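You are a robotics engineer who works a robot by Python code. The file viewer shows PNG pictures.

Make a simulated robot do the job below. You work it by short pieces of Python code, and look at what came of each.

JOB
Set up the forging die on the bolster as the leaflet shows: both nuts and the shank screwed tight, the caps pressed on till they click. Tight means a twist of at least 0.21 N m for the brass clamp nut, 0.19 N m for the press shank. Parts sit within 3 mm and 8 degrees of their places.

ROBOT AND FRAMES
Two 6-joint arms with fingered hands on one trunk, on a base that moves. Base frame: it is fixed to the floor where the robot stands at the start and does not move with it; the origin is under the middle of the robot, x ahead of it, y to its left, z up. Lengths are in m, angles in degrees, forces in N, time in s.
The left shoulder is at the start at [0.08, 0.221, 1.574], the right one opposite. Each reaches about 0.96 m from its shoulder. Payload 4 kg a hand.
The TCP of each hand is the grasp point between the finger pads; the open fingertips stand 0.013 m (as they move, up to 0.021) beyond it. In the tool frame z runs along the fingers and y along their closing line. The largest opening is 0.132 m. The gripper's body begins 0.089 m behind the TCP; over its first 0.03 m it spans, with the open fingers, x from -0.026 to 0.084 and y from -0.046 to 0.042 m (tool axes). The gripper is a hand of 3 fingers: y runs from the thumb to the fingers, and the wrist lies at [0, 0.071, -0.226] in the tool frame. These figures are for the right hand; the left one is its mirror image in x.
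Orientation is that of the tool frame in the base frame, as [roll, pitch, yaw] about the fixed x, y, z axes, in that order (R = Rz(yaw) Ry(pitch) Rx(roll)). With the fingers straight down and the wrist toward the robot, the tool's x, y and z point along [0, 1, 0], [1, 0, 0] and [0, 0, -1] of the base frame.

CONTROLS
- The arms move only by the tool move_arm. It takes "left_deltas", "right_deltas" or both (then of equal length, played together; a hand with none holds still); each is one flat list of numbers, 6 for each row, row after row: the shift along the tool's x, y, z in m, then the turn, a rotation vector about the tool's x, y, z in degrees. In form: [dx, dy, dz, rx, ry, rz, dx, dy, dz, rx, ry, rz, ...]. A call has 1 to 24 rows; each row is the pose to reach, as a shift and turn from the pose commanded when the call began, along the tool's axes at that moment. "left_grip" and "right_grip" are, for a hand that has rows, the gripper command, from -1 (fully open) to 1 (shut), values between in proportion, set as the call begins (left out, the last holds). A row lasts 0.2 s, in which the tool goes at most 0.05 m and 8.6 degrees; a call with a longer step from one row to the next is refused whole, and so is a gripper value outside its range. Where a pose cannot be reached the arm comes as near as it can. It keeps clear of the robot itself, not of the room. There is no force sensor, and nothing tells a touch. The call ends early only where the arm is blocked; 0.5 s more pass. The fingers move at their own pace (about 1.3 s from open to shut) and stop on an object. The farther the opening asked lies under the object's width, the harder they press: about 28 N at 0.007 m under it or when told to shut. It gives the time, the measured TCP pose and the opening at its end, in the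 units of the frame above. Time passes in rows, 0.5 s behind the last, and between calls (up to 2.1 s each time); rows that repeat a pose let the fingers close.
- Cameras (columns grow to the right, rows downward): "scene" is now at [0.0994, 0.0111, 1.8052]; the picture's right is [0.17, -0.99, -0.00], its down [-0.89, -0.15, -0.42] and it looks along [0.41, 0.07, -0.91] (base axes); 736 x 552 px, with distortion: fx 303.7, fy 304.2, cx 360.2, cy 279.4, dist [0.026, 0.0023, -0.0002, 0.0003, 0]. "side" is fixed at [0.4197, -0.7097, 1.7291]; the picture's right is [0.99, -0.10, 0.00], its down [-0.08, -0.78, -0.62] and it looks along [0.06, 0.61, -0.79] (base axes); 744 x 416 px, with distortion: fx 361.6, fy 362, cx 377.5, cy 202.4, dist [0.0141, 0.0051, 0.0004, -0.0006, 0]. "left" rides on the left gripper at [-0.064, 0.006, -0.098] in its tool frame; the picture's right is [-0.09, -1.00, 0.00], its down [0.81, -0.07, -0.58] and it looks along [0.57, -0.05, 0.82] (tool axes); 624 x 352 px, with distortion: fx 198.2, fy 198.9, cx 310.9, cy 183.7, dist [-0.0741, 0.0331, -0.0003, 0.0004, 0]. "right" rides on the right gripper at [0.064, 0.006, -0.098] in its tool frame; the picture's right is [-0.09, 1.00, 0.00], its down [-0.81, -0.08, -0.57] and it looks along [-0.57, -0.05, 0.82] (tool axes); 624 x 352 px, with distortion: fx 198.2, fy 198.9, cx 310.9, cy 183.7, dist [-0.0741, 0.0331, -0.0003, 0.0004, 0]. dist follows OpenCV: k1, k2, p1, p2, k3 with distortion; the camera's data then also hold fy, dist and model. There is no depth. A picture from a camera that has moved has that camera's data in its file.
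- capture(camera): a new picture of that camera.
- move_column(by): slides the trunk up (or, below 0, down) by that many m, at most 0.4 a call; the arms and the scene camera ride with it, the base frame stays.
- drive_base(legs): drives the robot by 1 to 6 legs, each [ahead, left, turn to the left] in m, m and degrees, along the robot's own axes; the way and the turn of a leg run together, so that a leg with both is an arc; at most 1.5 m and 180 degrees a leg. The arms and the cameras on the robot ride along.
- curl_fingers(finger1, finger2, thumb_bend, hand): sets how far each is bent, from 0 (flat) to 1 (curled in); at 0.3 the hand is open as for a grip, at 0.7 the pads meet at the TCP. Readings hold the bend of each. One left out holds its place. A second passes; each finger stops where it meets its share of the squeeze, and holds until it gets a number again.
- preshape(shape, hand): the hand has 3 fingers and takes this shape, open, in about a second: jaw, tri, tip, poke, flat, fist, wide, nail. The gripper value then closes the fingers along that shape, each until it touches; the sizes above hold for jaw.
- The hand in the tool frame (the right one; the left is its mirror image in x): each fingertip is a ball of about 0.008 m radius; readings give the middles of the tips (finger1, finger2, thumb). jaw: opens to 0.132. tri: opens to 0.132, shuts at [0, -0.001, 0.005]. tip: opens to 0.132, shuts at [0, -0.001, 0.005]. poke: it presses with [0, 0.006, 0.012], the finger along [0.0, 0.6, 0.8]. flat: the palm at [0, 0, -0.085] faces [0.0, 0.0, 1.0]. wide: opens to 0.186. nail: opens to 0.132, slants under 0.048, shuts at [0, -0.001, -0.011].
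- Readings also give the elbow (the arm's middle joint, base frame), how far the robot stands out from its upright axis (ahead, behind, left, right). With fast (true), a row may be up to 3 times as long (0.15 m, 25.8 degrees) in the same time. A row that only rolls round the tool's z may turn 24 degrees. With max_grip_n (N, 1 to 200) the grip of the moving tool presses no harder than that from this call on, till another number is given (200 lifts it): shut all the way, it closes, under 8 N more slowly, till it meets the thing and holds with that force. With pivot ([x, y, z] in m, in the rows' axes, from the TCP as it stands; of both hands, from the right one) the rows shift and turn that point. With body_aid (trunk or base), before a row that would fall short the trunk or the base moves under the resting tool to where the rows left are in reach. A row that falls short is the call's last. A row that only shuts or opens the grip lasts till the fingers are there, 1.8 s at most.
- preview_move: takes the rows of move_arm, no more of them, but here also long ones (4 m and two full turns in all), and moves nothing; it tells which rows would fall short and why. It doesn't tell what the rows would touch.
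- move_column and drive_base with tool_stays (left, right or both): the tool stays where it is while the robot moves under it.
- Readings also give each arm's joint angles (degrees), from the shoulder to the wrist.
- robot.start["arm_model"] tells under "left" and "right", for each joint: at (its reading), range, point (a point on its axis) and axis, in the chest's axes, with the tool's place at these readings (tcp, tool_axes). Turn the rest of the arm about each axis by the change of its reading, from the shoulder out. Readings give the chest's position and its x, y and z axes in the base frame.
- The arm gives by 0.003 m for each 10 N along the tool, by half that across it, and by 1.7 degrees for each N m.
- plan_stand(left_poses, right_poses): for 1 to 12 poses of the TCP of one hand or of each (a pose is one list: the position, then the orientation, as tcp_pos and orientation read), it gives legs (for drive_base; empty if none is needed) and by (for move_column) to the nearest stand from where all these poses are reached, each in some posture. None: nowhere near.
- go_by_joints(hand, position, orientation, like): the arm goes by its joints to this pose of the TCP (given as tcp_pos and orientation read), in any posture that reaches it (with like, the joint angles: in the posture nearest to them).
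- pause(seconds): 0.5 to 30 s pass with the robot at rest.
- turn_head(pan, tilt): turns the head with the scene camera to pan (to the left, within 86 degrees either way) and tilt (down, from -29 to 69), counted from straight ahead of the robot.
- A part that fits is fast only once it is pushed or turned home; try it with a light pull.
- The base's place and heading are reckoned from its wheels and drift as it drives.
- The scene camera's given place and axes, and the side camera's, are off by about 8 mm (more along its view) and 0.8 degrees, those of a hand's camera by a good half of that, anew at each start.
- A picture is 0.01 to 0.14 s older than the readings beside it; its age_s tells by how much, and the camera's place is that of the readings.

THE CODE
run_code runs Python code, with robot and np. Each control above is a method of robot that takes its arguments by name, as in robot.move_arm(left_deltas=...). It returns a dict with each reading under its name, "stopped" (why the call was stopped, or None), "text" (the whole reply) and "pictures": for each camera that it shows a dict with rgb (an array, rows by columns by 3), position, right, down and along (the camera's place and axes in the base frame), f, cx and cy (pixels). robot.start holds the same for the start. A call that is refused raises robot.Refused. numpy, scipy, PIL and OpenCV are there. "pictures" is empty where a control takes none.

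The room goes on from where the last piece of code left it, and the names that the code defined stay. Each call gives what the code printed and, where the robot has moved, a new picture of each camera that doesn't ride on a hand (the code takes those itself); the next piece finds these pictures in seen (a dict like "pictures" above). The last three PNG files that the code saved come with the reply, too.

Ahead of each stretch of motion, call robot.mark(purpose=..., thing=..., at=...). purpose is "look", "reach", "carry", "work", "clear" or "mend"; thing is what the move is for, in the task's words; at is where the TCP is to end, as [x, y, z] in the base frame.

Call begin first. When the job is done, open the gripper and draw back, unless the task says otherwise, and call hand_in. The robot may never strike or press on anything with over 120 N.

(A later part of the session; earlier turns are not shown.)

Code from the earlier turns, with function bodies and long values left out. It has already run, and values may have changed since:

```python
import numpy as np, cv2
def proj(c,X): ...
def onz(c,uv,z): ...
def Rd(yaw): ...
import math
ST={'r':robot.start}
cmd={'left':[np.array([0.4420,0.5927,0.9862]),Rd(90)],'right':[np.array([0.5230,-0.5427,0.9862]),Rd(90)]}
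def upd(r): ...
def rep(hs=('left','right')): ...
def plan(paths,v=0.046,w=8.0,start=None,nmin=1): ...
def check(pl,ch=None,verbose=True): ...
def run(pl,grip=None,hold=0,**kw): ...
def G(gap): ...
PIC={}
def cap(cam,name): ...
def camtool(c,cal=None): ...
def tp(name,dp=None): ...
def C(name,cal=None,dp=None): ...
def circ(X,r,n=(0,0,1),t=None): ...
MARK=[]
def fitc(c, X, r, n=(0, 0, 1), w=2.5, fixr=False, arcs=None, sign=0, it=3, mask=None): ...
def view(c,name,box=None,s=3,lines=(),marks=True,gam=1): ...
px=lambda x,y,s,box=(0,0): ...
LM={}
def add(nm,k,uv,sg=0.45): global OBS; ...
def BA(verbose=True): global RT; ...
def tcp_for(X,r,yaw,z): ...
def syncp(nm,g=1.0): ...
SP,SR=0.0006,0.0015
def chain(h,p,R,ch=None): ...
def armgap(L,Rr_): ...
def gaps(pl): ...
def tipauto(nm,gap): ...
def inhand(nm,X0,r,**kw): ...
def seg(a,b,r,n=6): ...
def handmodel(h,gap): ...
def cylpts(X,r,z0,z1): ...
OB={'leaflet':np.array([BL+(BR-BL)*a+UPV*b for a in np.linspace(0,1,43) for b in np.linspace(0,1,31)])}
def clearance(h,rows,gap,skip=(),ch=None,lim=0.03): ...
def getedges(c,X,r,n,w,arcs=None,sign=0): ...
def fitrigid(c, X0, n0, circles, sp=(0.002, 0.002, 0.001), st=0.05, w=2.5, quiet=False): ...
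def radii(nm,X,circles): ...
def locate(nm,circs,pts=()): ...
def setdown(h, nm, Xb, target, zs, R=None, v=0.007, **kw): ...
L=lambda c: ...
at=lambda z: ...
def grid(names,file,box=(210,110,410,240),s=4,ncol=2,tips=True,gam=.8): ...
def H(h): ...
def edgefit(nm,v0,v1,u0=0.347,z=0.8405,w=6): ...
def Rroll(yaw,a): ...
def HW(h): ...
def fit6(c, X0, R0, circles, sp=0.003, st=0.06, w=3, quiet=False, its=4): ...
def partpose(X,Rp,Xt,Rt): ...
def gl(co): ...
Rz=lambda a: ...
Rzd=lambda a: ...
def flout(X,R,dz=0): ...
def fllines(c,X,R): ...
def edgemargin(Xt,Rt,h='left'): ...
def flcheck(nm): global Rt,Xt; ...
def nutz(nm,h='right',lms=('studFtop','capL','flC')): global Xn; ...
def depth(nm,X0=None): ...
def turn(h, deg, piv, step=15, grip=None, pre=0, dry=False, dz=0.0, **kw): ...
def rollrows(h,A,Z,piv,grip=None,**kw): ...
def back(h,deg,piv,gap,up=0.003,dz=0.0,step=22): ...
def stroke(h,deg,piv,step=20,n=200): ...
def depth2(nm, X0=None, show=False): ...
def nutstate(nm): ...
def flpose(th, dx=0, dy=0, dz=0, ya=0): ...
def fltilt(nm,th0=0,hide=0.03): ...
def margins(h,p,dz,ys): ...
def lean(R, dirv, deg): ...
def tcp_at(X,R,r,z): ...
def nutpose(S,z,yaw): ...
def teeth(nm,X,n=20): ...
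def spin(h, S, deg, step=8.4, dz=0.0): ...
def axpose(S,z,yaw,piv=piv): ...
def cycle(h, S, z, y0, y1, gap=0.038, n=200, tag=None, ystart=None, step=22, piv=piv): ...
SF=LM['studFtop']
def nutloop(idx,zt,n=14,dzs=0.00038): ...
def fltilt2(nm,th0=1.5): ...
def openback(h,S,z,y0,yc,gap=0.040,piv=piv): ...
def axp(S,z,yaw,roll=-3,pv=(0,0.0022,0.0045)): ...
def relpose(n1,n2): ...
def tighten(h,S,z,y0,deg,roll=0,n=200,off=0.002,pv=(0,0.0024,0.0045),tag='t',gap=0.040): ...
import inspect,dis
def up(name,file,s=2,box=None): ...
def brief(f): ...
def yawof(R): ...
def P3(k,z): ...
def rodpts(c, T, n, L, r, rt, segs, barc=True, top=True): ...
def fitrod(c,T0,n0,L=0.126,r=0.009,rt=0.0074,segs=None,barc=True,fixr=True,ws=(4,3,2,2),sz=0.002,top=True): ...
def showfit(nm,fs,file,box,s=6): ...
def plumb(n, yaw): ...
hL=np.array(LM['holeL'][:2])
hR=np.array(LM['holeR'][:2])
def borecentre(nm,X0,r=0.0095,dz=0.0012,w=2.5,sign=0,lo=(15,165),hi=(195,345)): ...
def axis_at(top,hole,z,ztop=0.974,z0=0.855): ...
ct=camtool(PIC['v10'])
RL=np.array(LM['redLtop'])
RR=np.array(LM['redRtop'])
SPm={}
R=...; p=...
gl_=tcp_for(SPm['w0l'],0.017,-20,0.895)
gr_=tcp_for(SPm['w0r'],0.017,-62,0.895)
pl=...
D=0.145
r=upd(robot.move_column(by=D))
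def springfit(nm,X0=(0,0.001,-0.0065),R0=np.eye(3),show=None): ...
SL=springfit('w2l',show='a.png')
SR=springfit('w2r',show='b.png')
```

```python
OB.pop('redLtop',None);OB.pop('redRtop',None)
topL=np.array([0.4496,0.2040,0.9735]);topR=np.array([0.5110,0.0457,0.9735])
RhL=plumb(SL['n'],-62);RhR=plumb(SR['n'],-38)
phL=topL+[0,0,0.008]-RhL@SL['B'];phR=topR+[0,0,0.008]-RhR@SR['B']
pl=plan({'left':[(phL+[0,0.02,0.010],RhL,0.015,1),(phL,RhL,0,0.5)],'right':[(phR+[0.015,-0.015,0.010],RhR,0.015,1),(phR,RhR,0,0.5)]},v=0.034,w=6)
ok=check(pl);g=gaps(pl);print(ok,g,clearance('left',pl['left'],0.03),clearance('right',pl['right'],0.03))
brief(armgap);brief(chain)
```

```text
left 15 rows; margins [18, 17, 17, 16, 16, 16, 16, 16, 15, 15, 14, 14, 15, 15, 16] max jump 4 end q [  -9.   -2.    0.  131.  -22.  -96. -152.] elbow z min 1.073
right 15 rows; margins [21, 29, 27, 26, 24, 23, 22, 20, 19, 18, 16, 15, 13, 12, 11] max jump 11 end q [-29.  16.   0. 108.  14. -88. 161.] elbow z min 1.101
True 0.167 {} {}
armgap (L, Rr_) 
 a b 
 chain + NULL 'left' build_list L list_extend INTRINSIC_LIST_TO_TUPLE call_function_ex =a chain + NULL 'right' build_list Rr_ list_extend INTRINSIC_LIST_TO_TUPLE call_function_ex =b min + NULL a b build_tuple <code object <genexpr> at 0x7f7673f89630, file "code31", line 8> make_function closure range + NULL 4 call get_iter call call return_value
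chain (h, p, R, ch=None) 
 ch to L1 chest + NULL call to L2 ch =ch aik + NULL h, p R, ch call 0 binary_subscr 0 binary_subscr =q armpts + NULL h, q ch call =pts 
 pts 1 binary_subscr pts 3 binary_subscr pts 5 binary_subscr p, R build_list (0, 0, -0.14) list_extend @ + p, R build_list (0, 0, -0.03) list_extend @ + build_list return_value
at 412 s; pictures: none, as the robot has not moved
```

```python
RhR=plumb(SR['n'],-32);phR=topR+[0,0,0.008]-RhR@SR['B']
pl=plan({'left':[(phL+[0,0.02,0.010],RhL,0.015,1),(phL,RhL,0,0.5)],'right':[(phR+[0.015,-0.015,0.010],RhR,0.015,1),(phR,RhR,0,0.5)]},v=0.034,w=6)
assert check(pl) and gaps(pl)>0.16
run(pl);rep()
cap('right','w3r');cap('left','w3l')
SL=springfit('w3l',SL['T'],SL['R']);SR=springfit('w3r',SR['T'],SR['R'])
def overlay(nm,file,box=(130,0,500,260),s=4,extra=()):
    c=C(nm);MARK.clear()
    L_=[('studNtop',.0029),('studFtop',.0029),('boltNR',.008),('boltFR',.008),('boltNL',.008),('boltFL',.008),('cFR',.0005),('cFL',.0005),('cNR',.0005),('capR',.0134),('capL',.0134),('shanktop',.0095),('blueN',.012)]
    ls=[]
    for k,r in L_:
        if k in LM and (np.array(LM[k])-c['position'])@np.array(c['along'])>0.03: ls.append(proj(c,circ(LM[k],r)))
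    ls+=[proj(c,e) for e in extra]
    view(c,file,box=box,s=s,lines=ls)
overlay('w3l','a.png',extra=[circ(np.r_[hL,0.870],0.019),circ(np.r_[hL,0.870],0.009)]);overlay('w3r','b.png',extra=[circ(np.r_[hR,0.870],0.019),circ(np.r_[hR,0.870],0.009)])
```

```text
left 15 rows; margins [18, 17, 17, 16, 16, 16, 16, 16, 15, 15, 14, 14, 15, 15, 16] max jump 4 end q [  -9.   -2.    0.  131.  -22.  -96. -152.] elbow z min 1.073
right 15 rows; margins [20, 30, 29, 27, 27, 26, 25, 24, 23, 22, 21, 19, 18, 17, 16] max jump 11 end q [-28.  17.   0. 107.  18. -89. 156.] elbow z min 1.101
left t 416.0 pos [0.4511 0.2054 1.0345] err mm [-0.2  0.8 -0.6] rot [-0.07  0.3   0.09] gap 0.0264 q [-8.4, -1.7, 0.0, 131.4, -21.9, -96.1, -152.3] chest z 1.4493 stopped None
right t 416.0 pos [0.5122 0.047  1.0345] err mm [ 0.  -0.9  0. ] rot [0.   0.34 0.09] gap 0.0259 q [-28.3, 16.9, 0.0, 107.5, 17.8, -89.8, 155.7] chest z 1.4493 stopped None
fit6 X [ 0.0001  0.0013 -0.0059] turn [-0.8  0.3 -0. ] med 0.16
w3l top [ 0.1  1.3 -5.9] foot [ 0.1  1.1 54.1] tilt [-0.  -0.2]
fit6 X [ 0.0001  0.0018 -0.0067] turn [-1.1  0.9 -0. ] med 0.17
w3r top [ 0.1  1.8 -6.7] foot [ 0.6  1.4 53.3] tilt [ 0.5 -0.4]
at 416 s; pictures: scene, side, a.png, b.png
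```

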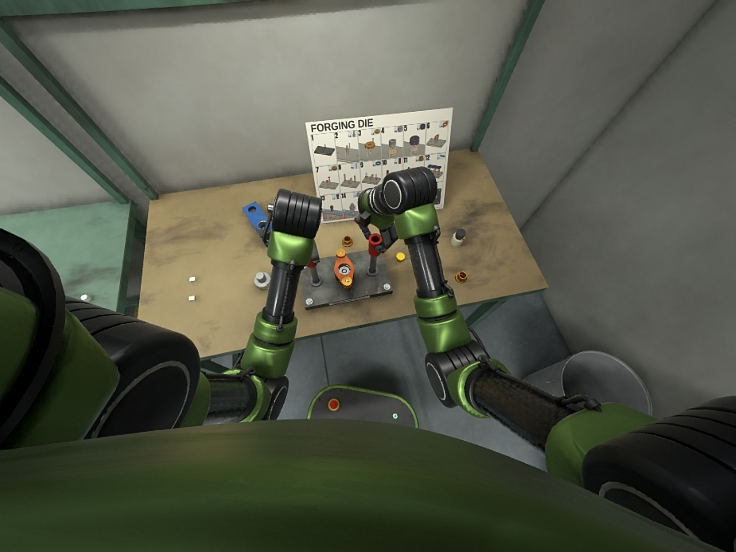

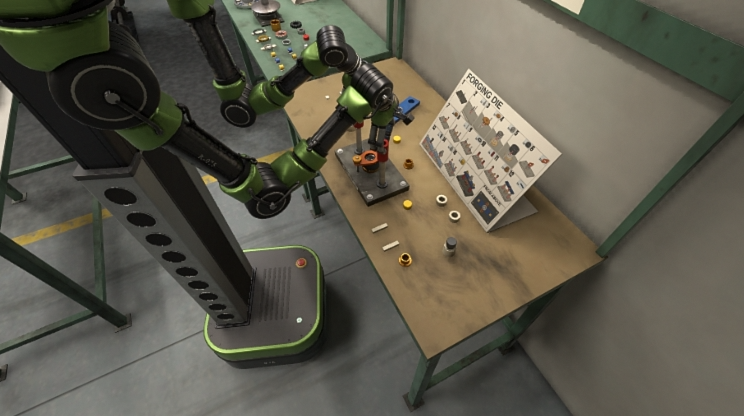

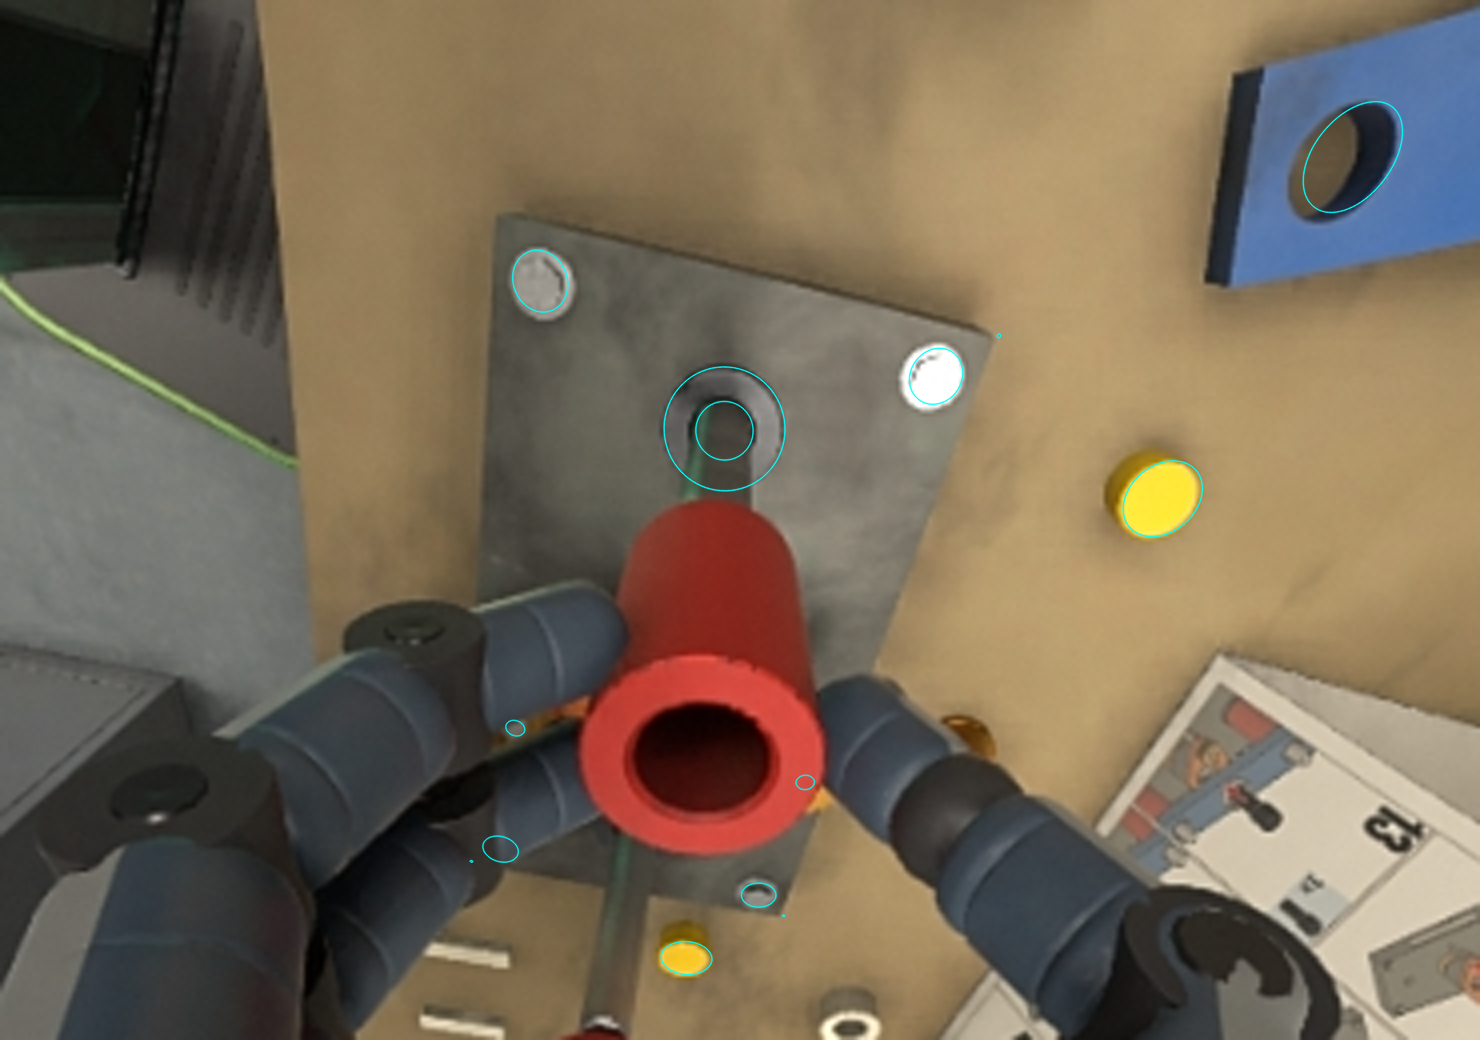

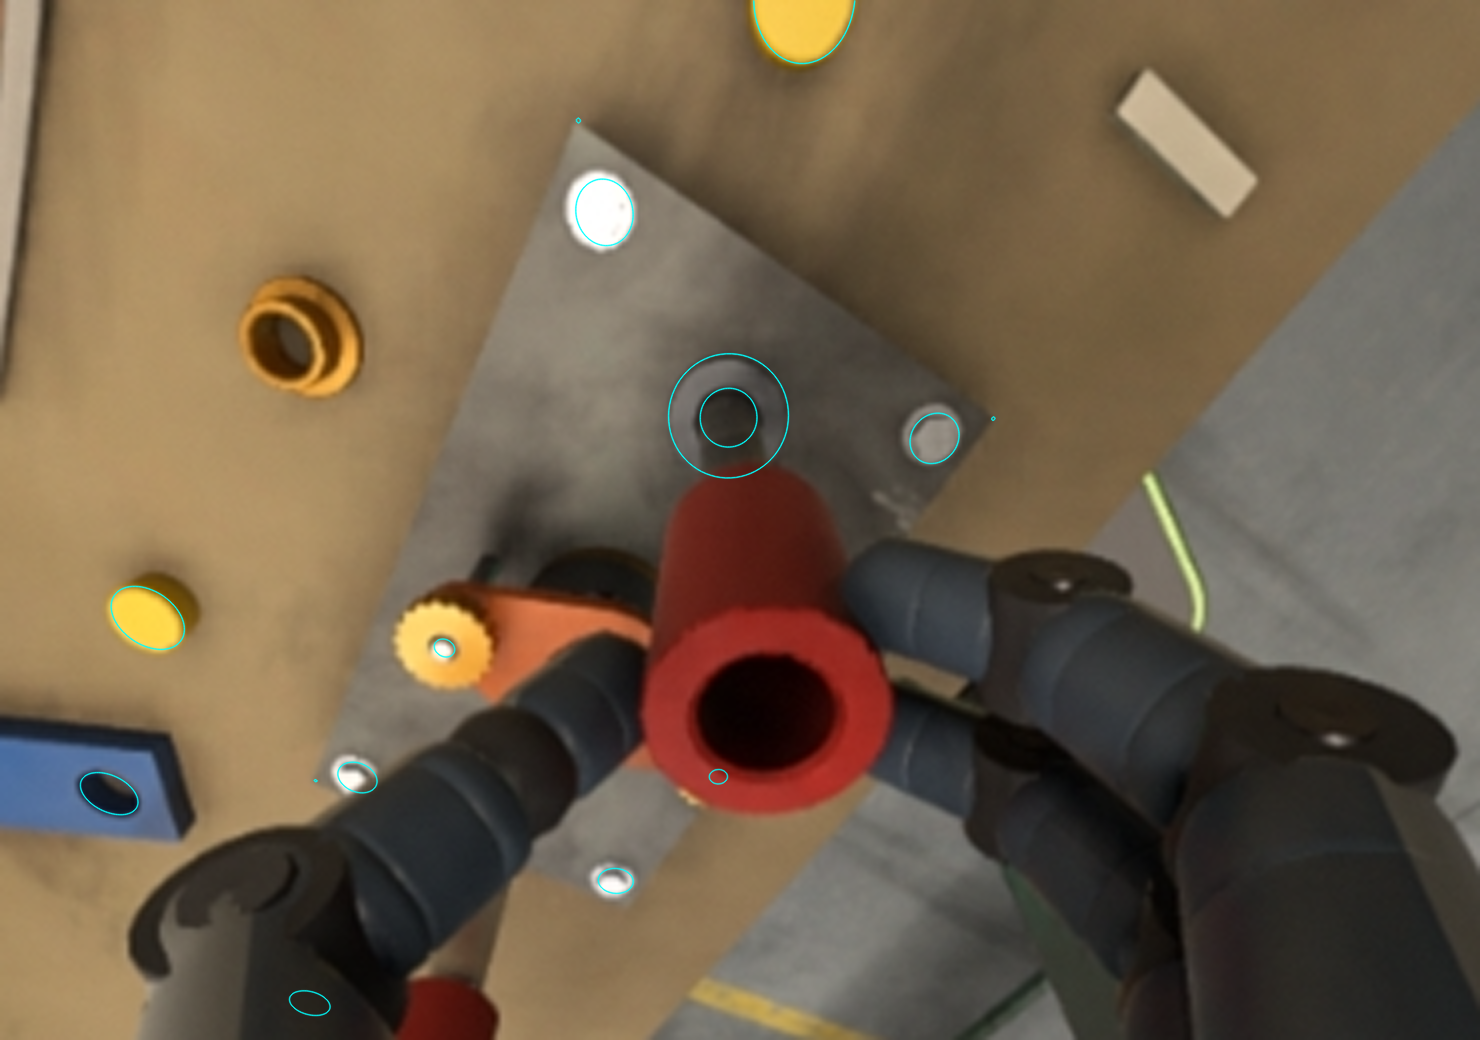

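```python
bx=(130,0)
for k,uv,sg in[('cFL',(995,337),.4),('boltFL',(929,377),.6),('boltNL',(539,281),.6),('cFR',(783,916),.5)]: add('w3l',k,px(*uv,4,bx),sg)
for k,uv,sg in[('cFR',(577,122),.4),('cNR',(993,420),.5),('cFL',(316,778),.5)]: add('w3r',k,px(*uv,4,bx),sg)
locate('w3l',['capL','capR']);locate('w3r',['capL','studFtop'])
hL=np.array(LM['holeL'][:2]);hR=np.array(LM['holeR'][:2]);print(hL,hR)
for nm,S,top in(('w3l',SL,topL),('w3r',SR,topR)):
    p,R=tp(nm);print(nm,'foot-top mm',((p+R@S['B']-top)*1e3).round(1),'tilt',np.degrees(R@S['n'])[:2].round(1))
p,R=tp('w3l');ct=camtool(PIC['w3l'])
F=fitrod(ct,R.T@(topL-p),R.T@[0,0,-1.],L=0.109,r=0.0089,segs=[(1,np.linspace(.045,.09,12)),(-1,np.linspace(.045,.09,12))],barc=False,top=False,sz=0.0003);print(R.T@(topL-p))
# each hand also sees the other pillar from the side
for nm,top,hh in(('w3l',topR,hR),('w3r',topL,hL)):
    c=C(nm);view(c,nm+'.png',box=(220,200,330,290),s=9,lines=[proj(c,circ(top,0.0074)),proj(c,circ(np.r_[hh,0.92],0.009))])
```

```text
w3l capL d mm [-1.  -1.1] r 13.36 med 0.08 n 72
w3l capR d mm [-0.8 -1.8] r 13.52 med 0.13 n 72
Traceback (most recent call last):
  File "code198", line 4, in <module>
    locate('w3l',['capL','capR']);locate('w3r',['capL','studFtop'])
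    ~~~~~~^^^^^^^^^^^^^^^^^^^^^^^
  File "code47", line 33, in locate
    MARK.clear();BA(False);print('tp-cmd mm',((tp(nm)[0]-PIC[nm]['cmd'][0])*1e3).round(1),np.degrees(Rot.from_matrix(tp(nm)[1]@PIC[nm]['cmd'][1].T).as_rotvec()).round(2))
                 ~~^^^^^^^
  File "code13", line 54, in BA
    r=f(x)
  File "code13", line 34, in <lambda>
    blocks.append((lambda x,j=j,s=s:x[io+6*j:io+6*j+6]/s,list(range(io+6*j,io+6*j+6)),False,None))
                                    ~~~~~~~~~~~~~~~~~~^~
TypeError: unsupported operand type(s) for /: 'float' and 'dict'
at 416 s; pictures: none, as the robot has not moved
```

```python
def gnames(f):
    s=set()
    def rec(co):
        for i in dis.get_instructions(co):
            if i.opname=='LOAD_GLOBAL': s.add(i.argval)
        for k in co.co_consts:
            if hasattr(k,'co_code'): rec(k)
    rec(f.__code__);return s
allg=set()
for k,v in list(globals().items()):
    if inspect.isfunction(v) and v.__code__.co_filename.startswith('code'):
        for n in gnames(v):
            if n in globals() and not inspect.ismodule(globals()[n]): allg.add((n,type(globals()[n]).__name__))
print(sorted(allg))
brief(BA)
```

```text
t'), ('rodpts', 'function'), ('rollrows', 'function'), ('rows_of', 'function'), ('run', 'function'), ('seg', 'function'), ('segd', 'function'), ('side', 'dict'), ('slerp', 'function'), ('stroke', 'function'), ('syncp', 'function'), ('teeth', 'function'), ('tipl', 'function'), ('toolpose', 'function'), ('tp', 'function'), ('upd', 'function'), ('view', 'function'), ('yawmap', 'function'), ('yoff', 'function')]
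BA (verbose=True) 
 il io it x0 
 list + NULL CAL call =cams sorted + NULL OBS get_iter o swap build_set swap get_iter to L2 =o, o 0 binary_subscr set_add to L1 end_for swap =o call =pics sorted + NULL OBS get_iter o swap build_set swap get_iter to L4 =o, o 1 binary_subscr set_add to L3 end_for swap =o call =lms 
 24 =io io 6 len + NULL pics call * + =il il 3 len + NULL lms call * + =it 
 np r_ np concatenate + NULL|self cams get_iter k swap build_list swap get_iter to L6 =k CAL k binary_subscr list_append to L5 end_for swap =k call np concatenate + NULL|self pics get_iter p swap build_list swap get_iter to L8 =p DP get + NULL|self p np zeros + NULL|self 6 call call list_append to L7 end_for swap =p call np concatenate + NULL|self lms get_iter k swap build_list swap get_iter to L10 =k LM k binary_subscr list_append to L9 end_for swap =k call RT build_tuple binary_subscr =x0 
 build_list =blocks 
 enumerate + NULL pics call get_iter extended_arg to L24 unpack_sequence =j, pn 
 OBS get_iter o swap build_list swap get_iter to L14 =o, o 0 binary_subscr pn bool(==) to L13 to L12 o list_append to L12 end_for =ob =o cams index + NULL|self PIC pn binary_subscr 'cam' binary_subscr call 6 * =ci np array + NULL|self ob get_iter o swap build_list swap get_iter to L16 =o il 3 lms index + NULL|self o 1 binary_subscr call * + list_append to L15 end_for swap =o call =li np array + NULL|self ob get_iter o swap build_list swap get_iter to L18 =o, o 2 binary_subscr list_append to L17 end_for swap =o call =uv np array + NULL|self ob get_iter o swap build_list swap get_iter to L20 =o, o 3 binary_subscr list_append to L19 end_for swap =o call None None build_slice None build_tuple binary_subscr =sg 
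 li None None build_slice None build_tuple binary_subscr np arange + NULL|self 3 call + =I 
 blocks append + NULL|self pn, ci j, I uv, sg build_tuple io build_tuple <code object <lambda> at 0x7f7673f890b0, file "code13", line 32> make_function closure defaults list + NULL range + NULL ci, ci 6 + call call list + NULL range + NULL io 6 j * + io 6 j * + 6 + call call + I ravel + NULL|self call tolist + NULL|self call + True ob build_tuple call 
 PIC pn binary_subscr 'cam' binary_subscr MNT contains_op to L21 np array + NULL|self SP build_list 3 * SR build_list 3 * + call to L23 PIC pn binary_subscr 'cam' binary_subscr 'side' bool(==) to L22 np full + NULL|self 6 1e-05 call to L23 np array + NULL|self 0.0007 build_list 3 * 0.002 build_list 3 * + call =s 
 blocks append + NULL|self j s build_tuple io build_tuple <code object <lambda> at 0x7f767370aa30, file "code13", line 34> make_function closure defaults list + NULL range + NULL io 6 j * + io 6 j * + 6 + call call False None build_tuple call extended_arg to L11 
 end_for 
 enumerate + NULL cams call get_iter to L28 unpack_sequence =i =k 
 np array + NULL|self build_list (0.003, 0.003, 0.004, 0.006, 0.006, 0.006) list_extend call k MNT contains_op to L26 1 to L27 2 * =s 
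 blocks append + NULL|self i s build_tuple <code object <lambda> at 0x7f7673fdf2d0, file "code13", line 37> make_function defaults list + NULL range + NULL 6 i * 6 i * 6 + call call False None build_tuple call to L25 
 end_for 
 TIPS get_iter to L32 unpack_sequence =nm =t =e 
 PIC nm binary_subscr =c cams index + NULL|self c 'cam' binary_subscr call 6 * =ci int + NULL abs + NULL t 0 binary_subscr call 0.006 < call =th t copy + NULL|self call =t th to_bool to L30 0 to L31 np sign + NULL|self t 0 binary_subscr call 0.0121 * t 0 = 
 rays + NULL mk + NULL c np zeros + NULL|self 3 call np eye + NULL|self 3 call call e call =dc 
 c ci t dc th build_tuple it build_tuple <code object f at 0x7f767419a030, file "code13", line 41> make_function closure defaults =f 
 blocks append + NULL|self f list + NULL range + NULL ci, ci 6 + call call it th + build_list + False None build_tuple call to L29 
 end_for 
 blocks append + NULL|self it build_tuple <code object <lambda> at 0x7f7673fdf1e0, file "code13", line 45> make_function closure it it 1 + build_list False None build_tuple call 
 SAMEZ get_iter to L36 unpack_sequence =a =b 
 a lms contains_op to L34 to L33 b lms contains_op to L35 to L33 
 il 3 lms index + NULL|self a call * + 2 + il 3 lms index + NULL|self b call * + 2 + =j =i blocks append + NULL|self i j build_tuple <code object <lambda> at 0x7f7673fcc7a0, file "code13", line 48> make_function defaults i j build_list False None build_tuple call to L33 
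 end_for 
 blocks append + NULL|self il it x0 build_tuple <code object <lambda> at 0x7f7673fdf4b0, file "code13", line 49> make_function closure None False None build_tuple call 
 x0 copy + NULL|self call =x 
 range + NULL 7 call get_iter extended_arg to L45 =itn 
 np zeros + NULL|self len + NULL x call len + NULL x call build_tuple call =H np zeros + NULL|self len + NULL x call call =g 
 blocks get_iter extended_arg to L44 unpack_sequence =f =ix =rob =_ 
 f x call =r 
 ix to L39 H np arange + NULL|self il it call np arange + NULL|self il it call build_tuple copy copy binary_subscr 400 += swap swap = g il it copy copy copy binary_slice r 20 * += swap swap swap = to L38 
 np zeros + NULL|self len + NULL r call len + NULL ix call build_tuple call =J 
 enumerate + NULL ix call get_iter to L41 unpack_sequence =n_ =i x i copy copy binary_subscr 1e-06 += swap swap = f x call r - 1e-06 / J None None build_slice n_ build_tuple = x i copy copy binary_subscr 1e-06 -= swap swap = to L40 end_for 
 rob to_bool to L42 itn 1 bool(>) to L42 1 np sqrt + NULL|self 1 r 2 / 2 ** + call / to L43 np ones + NULL|self len + NULL r call call =w 
 H np ix_ + NULL|self ix ix call copy copy binary_subscr J T J w None None build_slice None build_tuple binary_subscr * @ += swap swap = g ix copy copy binary_subscr J T r w * @ += swap swap = extended_arg to L38 
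 end_for 
 x np linalg solve + NULL|self H g call -= =x extended_arg to L37 
 end_for 
 np sqrt + NULL|self np diag + NULL|self np linalg inv + NULL|self H call call call =sd 
 enumerate + NULL cams call get_iter to L48 unpack_sequence =i =k 
 x 6 i * 6 i * 6 + binary_slice copy + NULL|self call CAL k = 
 verbose to_bool to L47 to L46 print + NULL k CAL k binary_subscr None 3 binary_slice 1000 * round + NULL|self 1 call np degrees + NULL|self CAL k binary_subscr 3 None binary_slice call round + NULL|self 2 call 'sd' sd 6 i * 6 i * 3 + binary_slice 1000 * round + NULL|self 1 call np degrees + NULL|self sd 6 i * 3 + 6 i * 6 + binary_slice call round + NULL|self 2 call call to L46 
 end_for 
 enumerate + NULL pics call get_iter to L50 unpack_sequence =j, pn x io 6 j * + io 6 j * + 6 + binary_slice copy + NULL|self call DP pn = to L49 end_for 
 SD clear + NULL|self call 
 enumerate + NULL lms call get_iter to L52 unpack_sequence =j, k x il 3 j * + il 3 j * + 3 + binary_slice copy + NULL|self call LM k = sd il 3 j * + il 3 j * + 3 + binary_slice 1000 * SD k = to L51 end_for 
 x it None binary_slice copy + NULL|self call =RT 
 blocks get_iter to L58 unpack_sequence =f =ix =rob =ob 
 rob to_bool to L54 to L53 
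 f x call reshape + NULL|self -1 2 call =r 
 zip + NULL ob r call get_iter to L57 unpack_sequence =o =e 
 np linalg norm + NULL|self e call 3 bool(>) to L56 to L55 print + NULL 'outlier' o 0 binary_subscr o 1 binary_subscr e o 3 binary_subscr * round + NULL|self 1 call call to L55 
 end_for to L53 
 end_for 
 verbose to_bool to L59 print + NULL 'tips' RT call None None 
 swap 
 swap =o reraise 
 swap 
 swap =o reraise 
 swap 
 swap =k reraise 
 swap 
 swap =p reraise 
 swap 
 swap =k reraise 
 swap 
 swap =o reraise 
 swap 
 swap =o reraise 
 swap 
 swap =o reraise 
 swap 
 swap =o reraise
at 416 s; pictures: none, as the robot has not moved
```

```python
print([n for n,t in sorted(allg) if t!='function'],SP)
sprL,sprR=SL,SR
SR=0.003
locate('w3l',['capL','capR']);locate('w3r',['capL','studFtop'])
hL=np.array(LM['holeL'][:2]);hR=np.array(LM['holeR'][:2]);print(hL,hR)
for nm,S_,top in(('w3l',sprL,topL),('w3r',sprR,topR)):
    p,R=tp(nm);print(nm,'foot-top mm',((p+R@S_['B']-top)*1e3).round(1),'tilt',np.degrees(R@S_['n'])[:2].round(1))
p,R=tp('w3l');ct=camtool(PIC['w3l'])
F=fitrod(ct,R.T@(topL-p),R.T@[0,0,-1.],L=0.109,r=0.0089,segs=[(1,np.linspace(.045,.09,12)),(-1,np.linspace(.045,.09,12))],barc=False,top=False,sz=0.0003);print(R.T@(topL-p))
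for nm,top,hh in(('w3l',topR,hR),('w3r',topL,hL)):
    c=C(nm);view(c,nm+'.png',box=(220,200,330,290),s=9,lines=[proj(c,circ(top,0.0074)),proj(c,circ(np.r_[hh,0.92],0.009))])
```

```text
['AM', 'CAL', 'CH', 'DP', 'FLC', 'L1', 'L2', 'LM', 'LOG', 'MARK', 'MNT', 'NOM', 'OB', 'OBS', 'PIC', 'R0z', 'RAD', 'RG', 'RT', 'Rcm', 'Rot', 'Rt', 'RtN', 'SAMEZ', 'SD', 'SF', 'SP', 'SR', 'ST', 'STUD', 'Sa', 'Sc', 'TIPS', 'U', 'Us', 'V', 'W', 'WR', 'Xn', 'Xt', 'a1', 'a2', 'cKDTree', 'cmd', 'idx', 'pg', 'robot', 'side'] 0.0006
w3l capL d mm [-1.  -1.1] r 13.36 med 0.08 n 72
w3l capR d mm [-0.8 -1.8] r 13.52 med 0.13 n 72
tp-cmd mm [ 1.1  0.1 -0.3] [0.06 0.17 0.19]
w3r capL d mm [0.4 1.8] r 13.47 med 0.11 n 72
w3r studFtop d mm [-0.   1.2] r 2.84 med 0.05 n 72
tp-cmd mm [ 0.1 -1.2  0.7] [-0.04  0.37  0.15]
[0.4495 0.2035] [0.5113 0.0455]
w3l foot-top mm [ 1.  -0.6  7.3] tilt [-0.7 -0.6]
w3r foot-top mm [ 0.3 -1.9  8.5] tilt [-0.2 -1.5]
top [14.9  1.7 61.4] bottom [-20.2  -0.5 164.5] tilt [-19.46  -1.22] r 8.9 med [None, 0.26, None]
[-0.0009  0.0015  0.0614]
at 416 s; pictures: w3l.png, w3r.png
```

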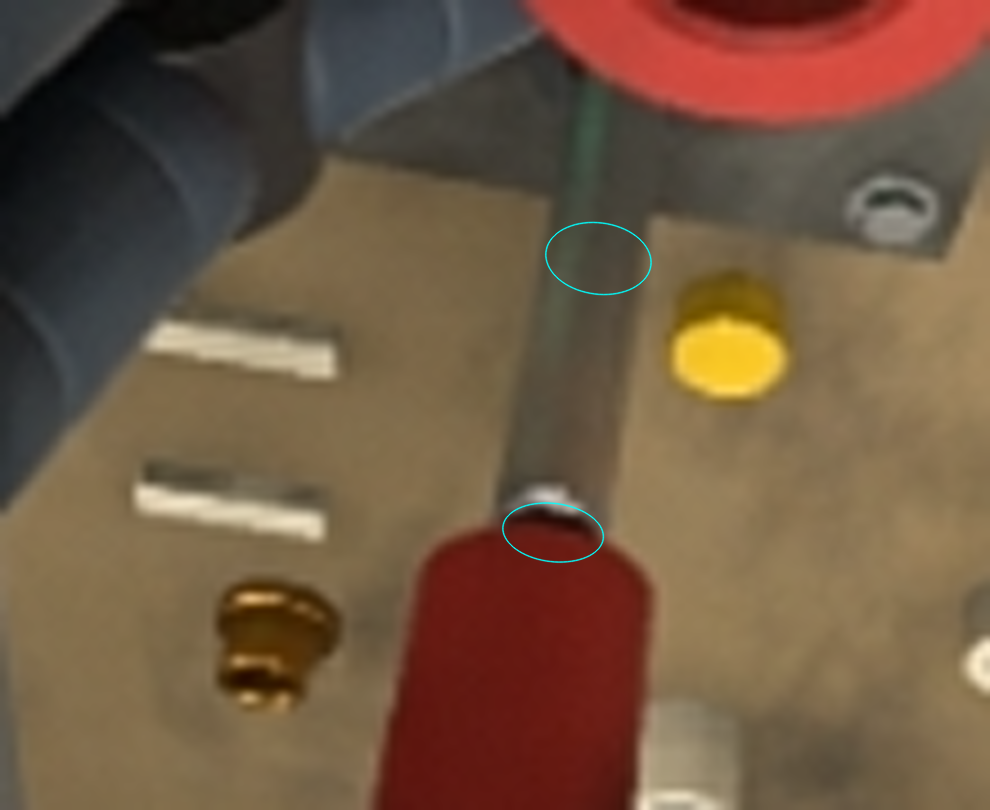

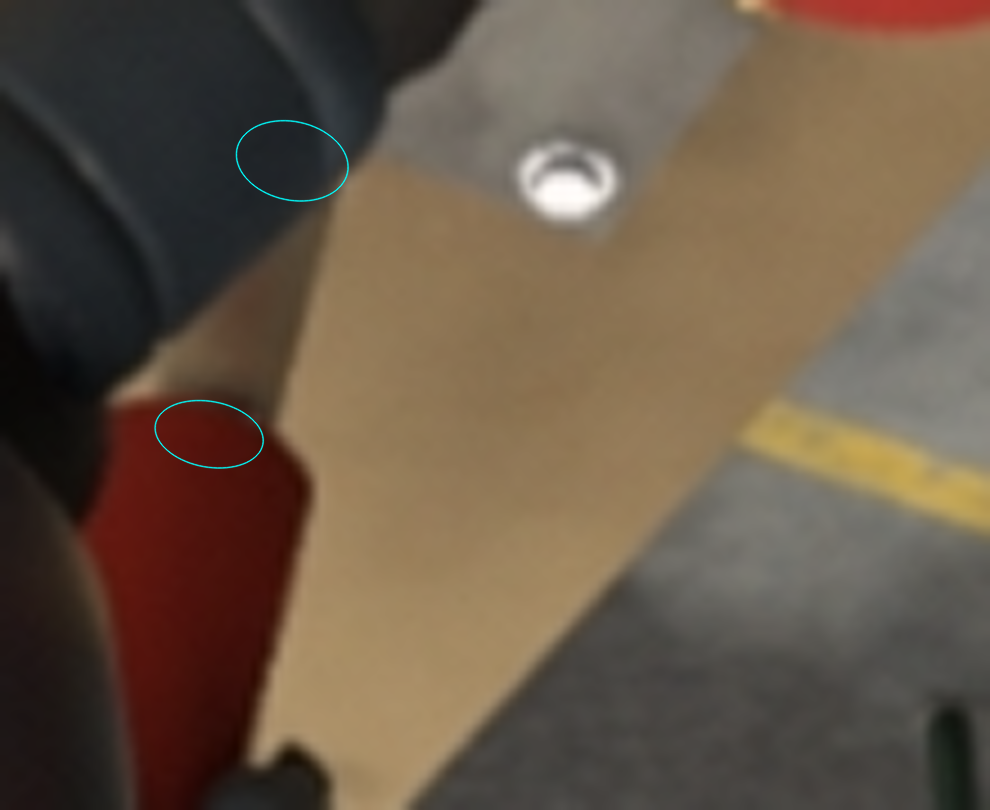

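```python
syncp('w3l');syncp('w3r')
RhL=plumb(sprL['n'],-62);RhR=plumb(sprR['n'],-32)
def ww(top,hh,Rh,B,zs): return [(axis_at(top,hh,z)-Rh@B,Rh,0,s) for z,s in zs]
zs=[(0.977,0.3),(0.967,0.35),(0.950,1)]
pl=plan({'left':ww(topL,hL,RhL,sprL['B'],zs),'right':ww(topR,hR,RhR,sprR['B'],zs)},v=0.011)
assert check(pl)
run(pl);rep()
cap('right','w4r');cap('left','w4l')
a_=springfit('w4l',sprL['T'],sprL['R']);b_=springfit('w4r',sprR['T'],sprR['R'])
grid(['w4l','w4r'],'a.png',box=(230,90,400,240),s=5,ncol=2)
```

```text
left 7 rows; margins [16, 16, 17, 17, 17, 18, 19] max jump 2 end q [  -9.   -5.    0.  128.  -23.  -90. -150.] elbow z min 1.073
right 7 rows; margins [17, 17, 17, 17, 17, 18, 18] max jump 2 end q [-28.  15.   0. 104.  19. -84. 154.] elbow z min 1.096
left t 417.9 pos [0.4507 0.2052 1.0036] err mm [ 0.1  0.6 -0.5] rot [ 0.01 -0.16  0.2 ] gap 0.0264 q [-9.2, -5.1, 0.0, 128.9, -22.9, -90.0, -149.6] chest z 1.4493 stopped None
right t 417.9 pos [0.5116 0.0495 1.0016] err mm [-0.2  2.3 -1.7] rot [-0.16 -0.23  0.1 ] gap 0.0259 q [-28.0, 14.3, 0.0, 105.1, 18.8, -84.1, 154.0] chest z 1.4493 stopped None
fit6 X [ 0.0003  0.0013 -0.0058] turn [-0.2 -0.2 -0. ] med 0.2
w4l top [ 0.3  1.3 -5.8] foot [ 0.   1.2 54.2] tilt [-0.2 -0. ]
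fit6 X [-0.      0.0017 -0.0066] turn [-0.   0.4 -0. ] med 0.16
w4r top [-0.   1.7 -6.6] foot [ 0.9  1.4 53.4] tilt [ 0.9 -0.3]
at 418 s; pictures: scene, side, a.png
```

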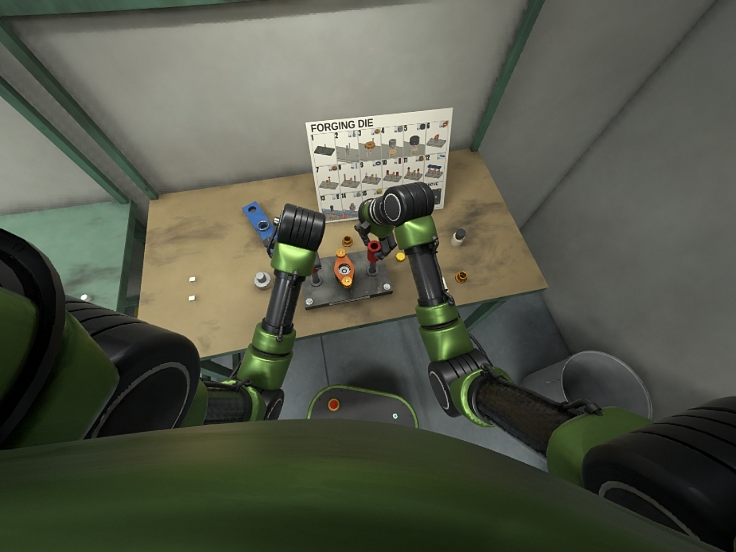

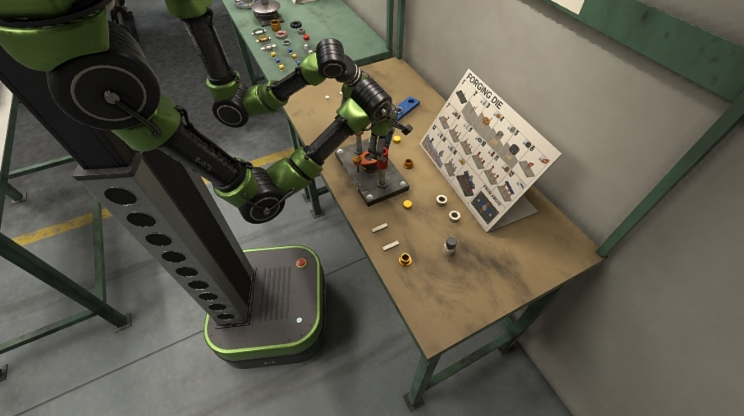

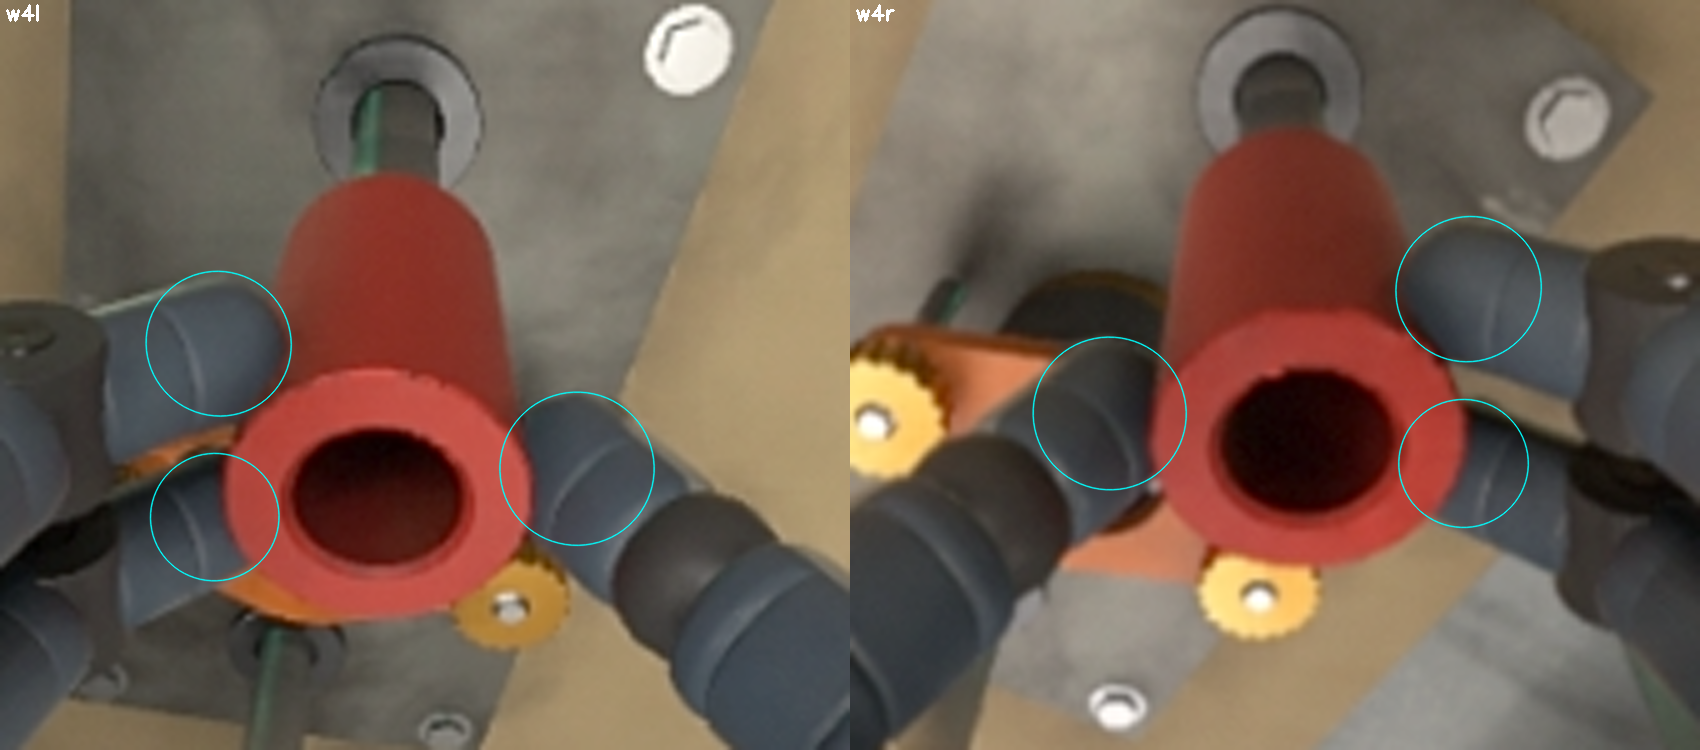

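```python
OB['nutF']=np.vstack([cylpts(SF,0.0145,0.914,0.927),cylpts(SF,0.007,0.926,0.927)])
cmd['right'][0]=cmd['right'][0]+[0,0.0012,0]
zs=[(0.880,1),(0.8692,0.35)]
pl=plan({'left':ww(topL,hL,RhL,sprL['B'],zs),'right':ww(topR,hR,RhR,sprR['B'],zs)},v=0.018)
assert check(pl)
cl=[clearance(h,pl[h],0.048,skip=('pilL','pilR')) for h in pl];print(cl,gaps(pl))
assert all(v>0.004 for c_ in cl for v in c_.values())
run(pl);rep()
cap('right','w5ra');cap('left','w5la')
a_=springfit('w5la',sprL['T'],sprL['R']);b_=springfit('w5ra',sprR['T'],sprR['R'])
robot.mark(purpose='clear',thing='red spring',at=[float(hL[0]),float(hL[1]),0.99])
run({h:[tuple(cmd[h])] for h in cmd},{'left':G(0.048),'right':G(0.048)});rep()
cap('right','w5r');cap('left','w5l')
grid(['w5l','w5r'],'a.png',box=(210,90,420,290),s=4,ncol=2)
```

```text
left 7 rows; margins [20, 22, 24, 26, 27, 28, 28] max jump 3 end q [  -9.   -9.    0.  118.  -23.  -76. -144.] elbow z min 1.073
right 7 rows; margins [19, 19, 20, 21, 22, 22, 23] max jump 2 end q [-28.  11.   0.  95.  20. -72. 149.] elbow z min 1.089
[{}, {}] 0.168
left t 419.8 pos [0.4514 0.2047 0.9249] err mm [0.8 0.4 1.6] rot [-0.03 -0.29  0.2 ] gap 0.0267 q [-9.2, -9.6, 0.0, 118.9, -23.5, -76.6, -143.8] chest z 1.4495 stopped None
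right t 419.8 pos [0.511  0.0482 0.9241] err mm [-1.1  1.1  1.6] rot [ 0.4  -0.11  0.1 ] gap 0.0261 q [-27.5, 10.8, 0.0, 95.8, 20.5, -72.1, 149.4] chest z 1.4495 stopped None
fit6 X [ 0.0003  0.0002 -0.0062] turn [-1.3 -0.4  0. ] med 0.21
w5la top [ 0.3  0.2 -6.2] foot [-0.1  1.3 53.8] tilt [-0.4  1.1]
fit6 X [ 0.0005  0.0019 -0.0069] turn [-0.6  1.7  0. ] med 0.24
w5ra top [ 0.5  1.9 -6.9] foot [ 2.8  2.1 53. ] tilt [2.2 0.2]
left t 421.0 pos [0.45   0.2041 0.9227] err mm [-0.6 -0.2 -0.6] rot [-0.08 -0.2   0.2 ] gap 0.0476 q [-9.2, -9.6, 0.0, 118.8, -23.5, -76.5, -143.8] chest z 1.4487 stopped None
right t 421.0 pos [0.5119 0.0467 0.9216] err mm [-0.2 -0.4 -0.9] rot [ 0.31 -0.05  0.1 ] gap 0.0481 q [-27.7, 10.7, 0.0, 95.8, 20.4, -72.0, 149.4] chest z 1.4487 stopped None
at 421 s; pictures: scene, side, a.png
```

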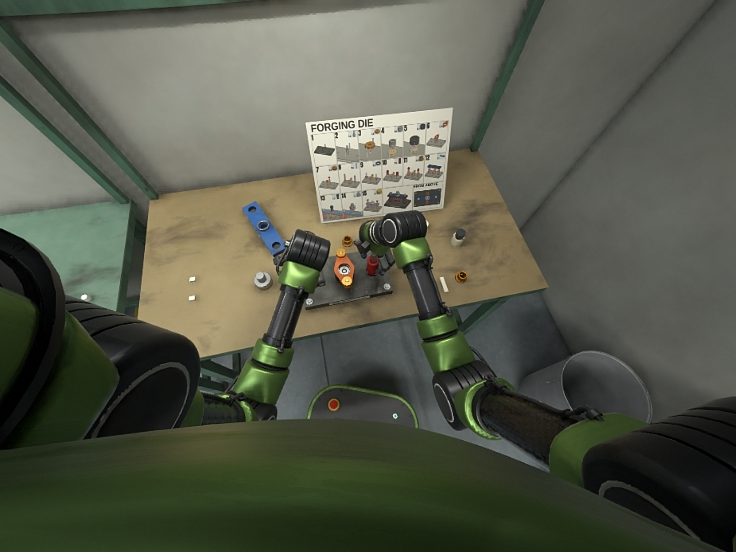

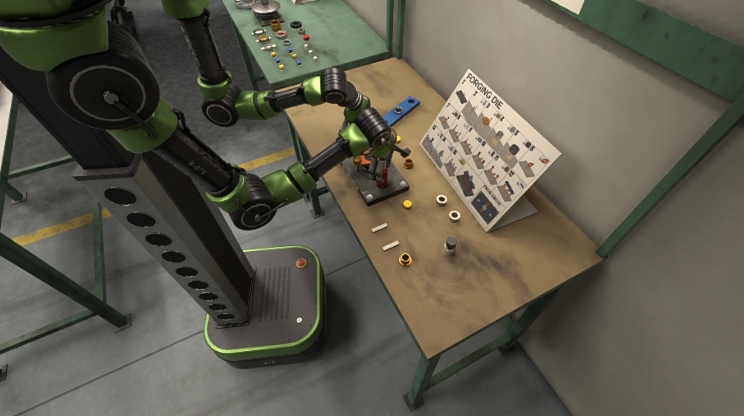

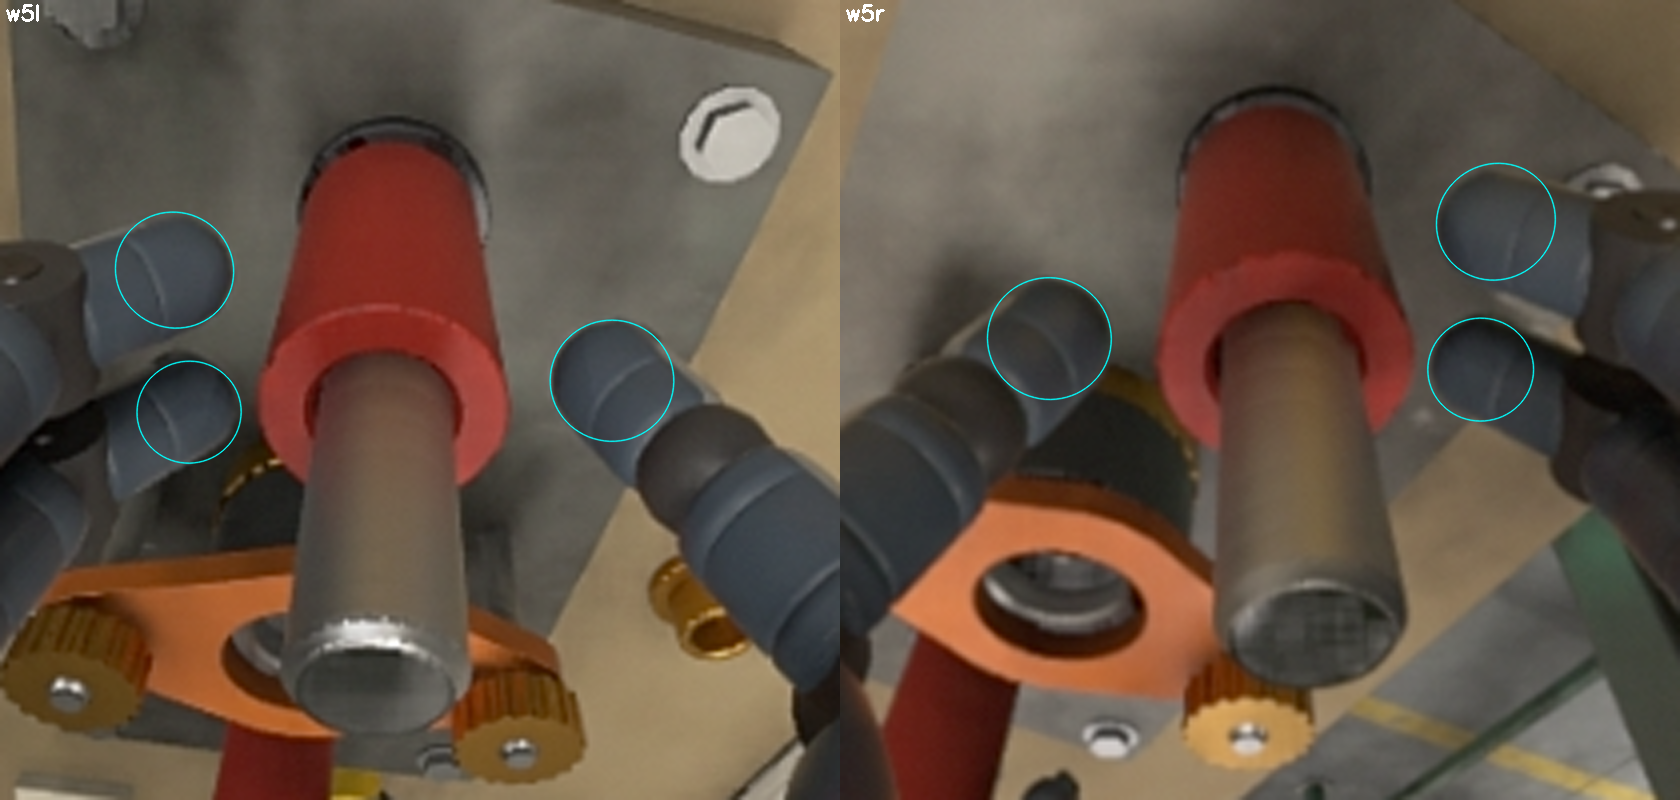

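```python
OB['sprL']=cylpts(hL,0.017,0.866,0.930);OB['sprR']=cylpts(hR,0.017,0.866,0.930)
cFR_,cFL_,cNR_=[np.array(LM[k]) for k in('cFR','cFL','cNR')];cNL_=cFL_+cNR_-cFR_
OB['bolster']=np.array([cNR_+a*(cFR_-cNR_)+b*(cNL_-cNR_) for a in np.linspace(0,1,31) for b in np.linspace(0,1,55)])
def barpts(c,ang,L=0.046,w=0.012,z=0.849):
    d=np.array([math.cos(math.radians(ang)),math.sin(math.radians(ang)),0]);e=np.array([-d[1],d[0],0])
    return np.array([np.r_[c[:2],z]+a*d+b*e for a in np.linspace(-L/2,L/2,12) for b in np.linspace(-w/2,w/2,4)])
c=C('u9');b1=[onz(c,px(*uv,4,(130,0)),0.849) for uv in[(1263,208),(1310,167),(1388,325),(1345,360)]];print(np.round(b1,3))
c=C('t0right');b2=[onz(c,np.array(uv)/2,0.849) for uv in[(741,187),(756,168),(820,213),(807,231)]];print(np.round(b2,3))
def quad(q): 
    q=np.array(q);return np.array([(1-a)*(1-b)*q[0]+a*(1-b)*q[1]+a*b*q[2]+(1-a)*b*q[3] for a in np.linspace(0,1,4) for b in np.linspace(0,1,12)])
OB['bar1']=quad(b1);OB['bar2']=quad(b2)
BF=np.array(LM['bushF']);BR=np.array(LM['bushR'])
for y in(-80,-65,-50,-35,-20,-5,10):
    try: print('L',y,clearance('left',[(tcp_for(BF,0.0125,y,z),Rd(y)) for z in(0.885,0.86)],0.042,skip=('bushF',),lim=0.04))
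    except Exception as e: print('L',y,'x')
for y in(-75,-60,-45,-30):
    print('R',y,clearance('right',[(tcp_for(BR,0.0125,y,z),Rd(y)) for z in(0.885,0.86)],0.042,skip=('bushR',),lim=0.04))
```

```text
[[ 0.508 -0.094  0.849]
 [ 0.512 -0.105  0.849]
 [ 0.466 -0.123  0.849]
 [ 0.462 -0.113  0.849]]
[[ 0.532 -0.161  0.849]
 [ 0.535 -0.173  0.849]
 [ 0.49  -0.19   0.849]
 [ 0.485 -0.179  0.849]]
L -80 {'leaflet': 0.04, 'studFtop': 0.025, 'flangeS': 0.018, 'nutF': 0.015, 'bolster': 0.004}
L -65 {'leaflet': 0.039, 'studFtop': 0.027, 'flangeS': 0.019, 'nutF': 0.016, 'bolster': 0.005}
L -50 {'studFtop': 0.034, 'flangeS': 0.026, 'nutF': 0.023, 'bolster': 0.004}
L -35 {'studFtop': 0.04, 'flangeS': 0.037, 'nutF': 0.034, 'bolster': 0.006}
L -20 {'studFtop': 0.029, 'flangeS': 0.038, 'nutF': 0.025, 'bolster': 0.01}
L -5 {'studFtop': 0.024, 'flangeS': 0.036, 'nutF': 0.023, 'bolster': 0.016}
L 10 {'studFtop': 0.027, 'flangeS': 0.037, 'nutF': 0.024, 'bolster': 0.024}
R -75 {'bar2': 0.03}
R -60 {'bar2': 0.037}
R -45 {'bar2': 0.035}
R -30 {'bar2': 0.027}
at 421 s; pictures: none, as the robot has not moved
```

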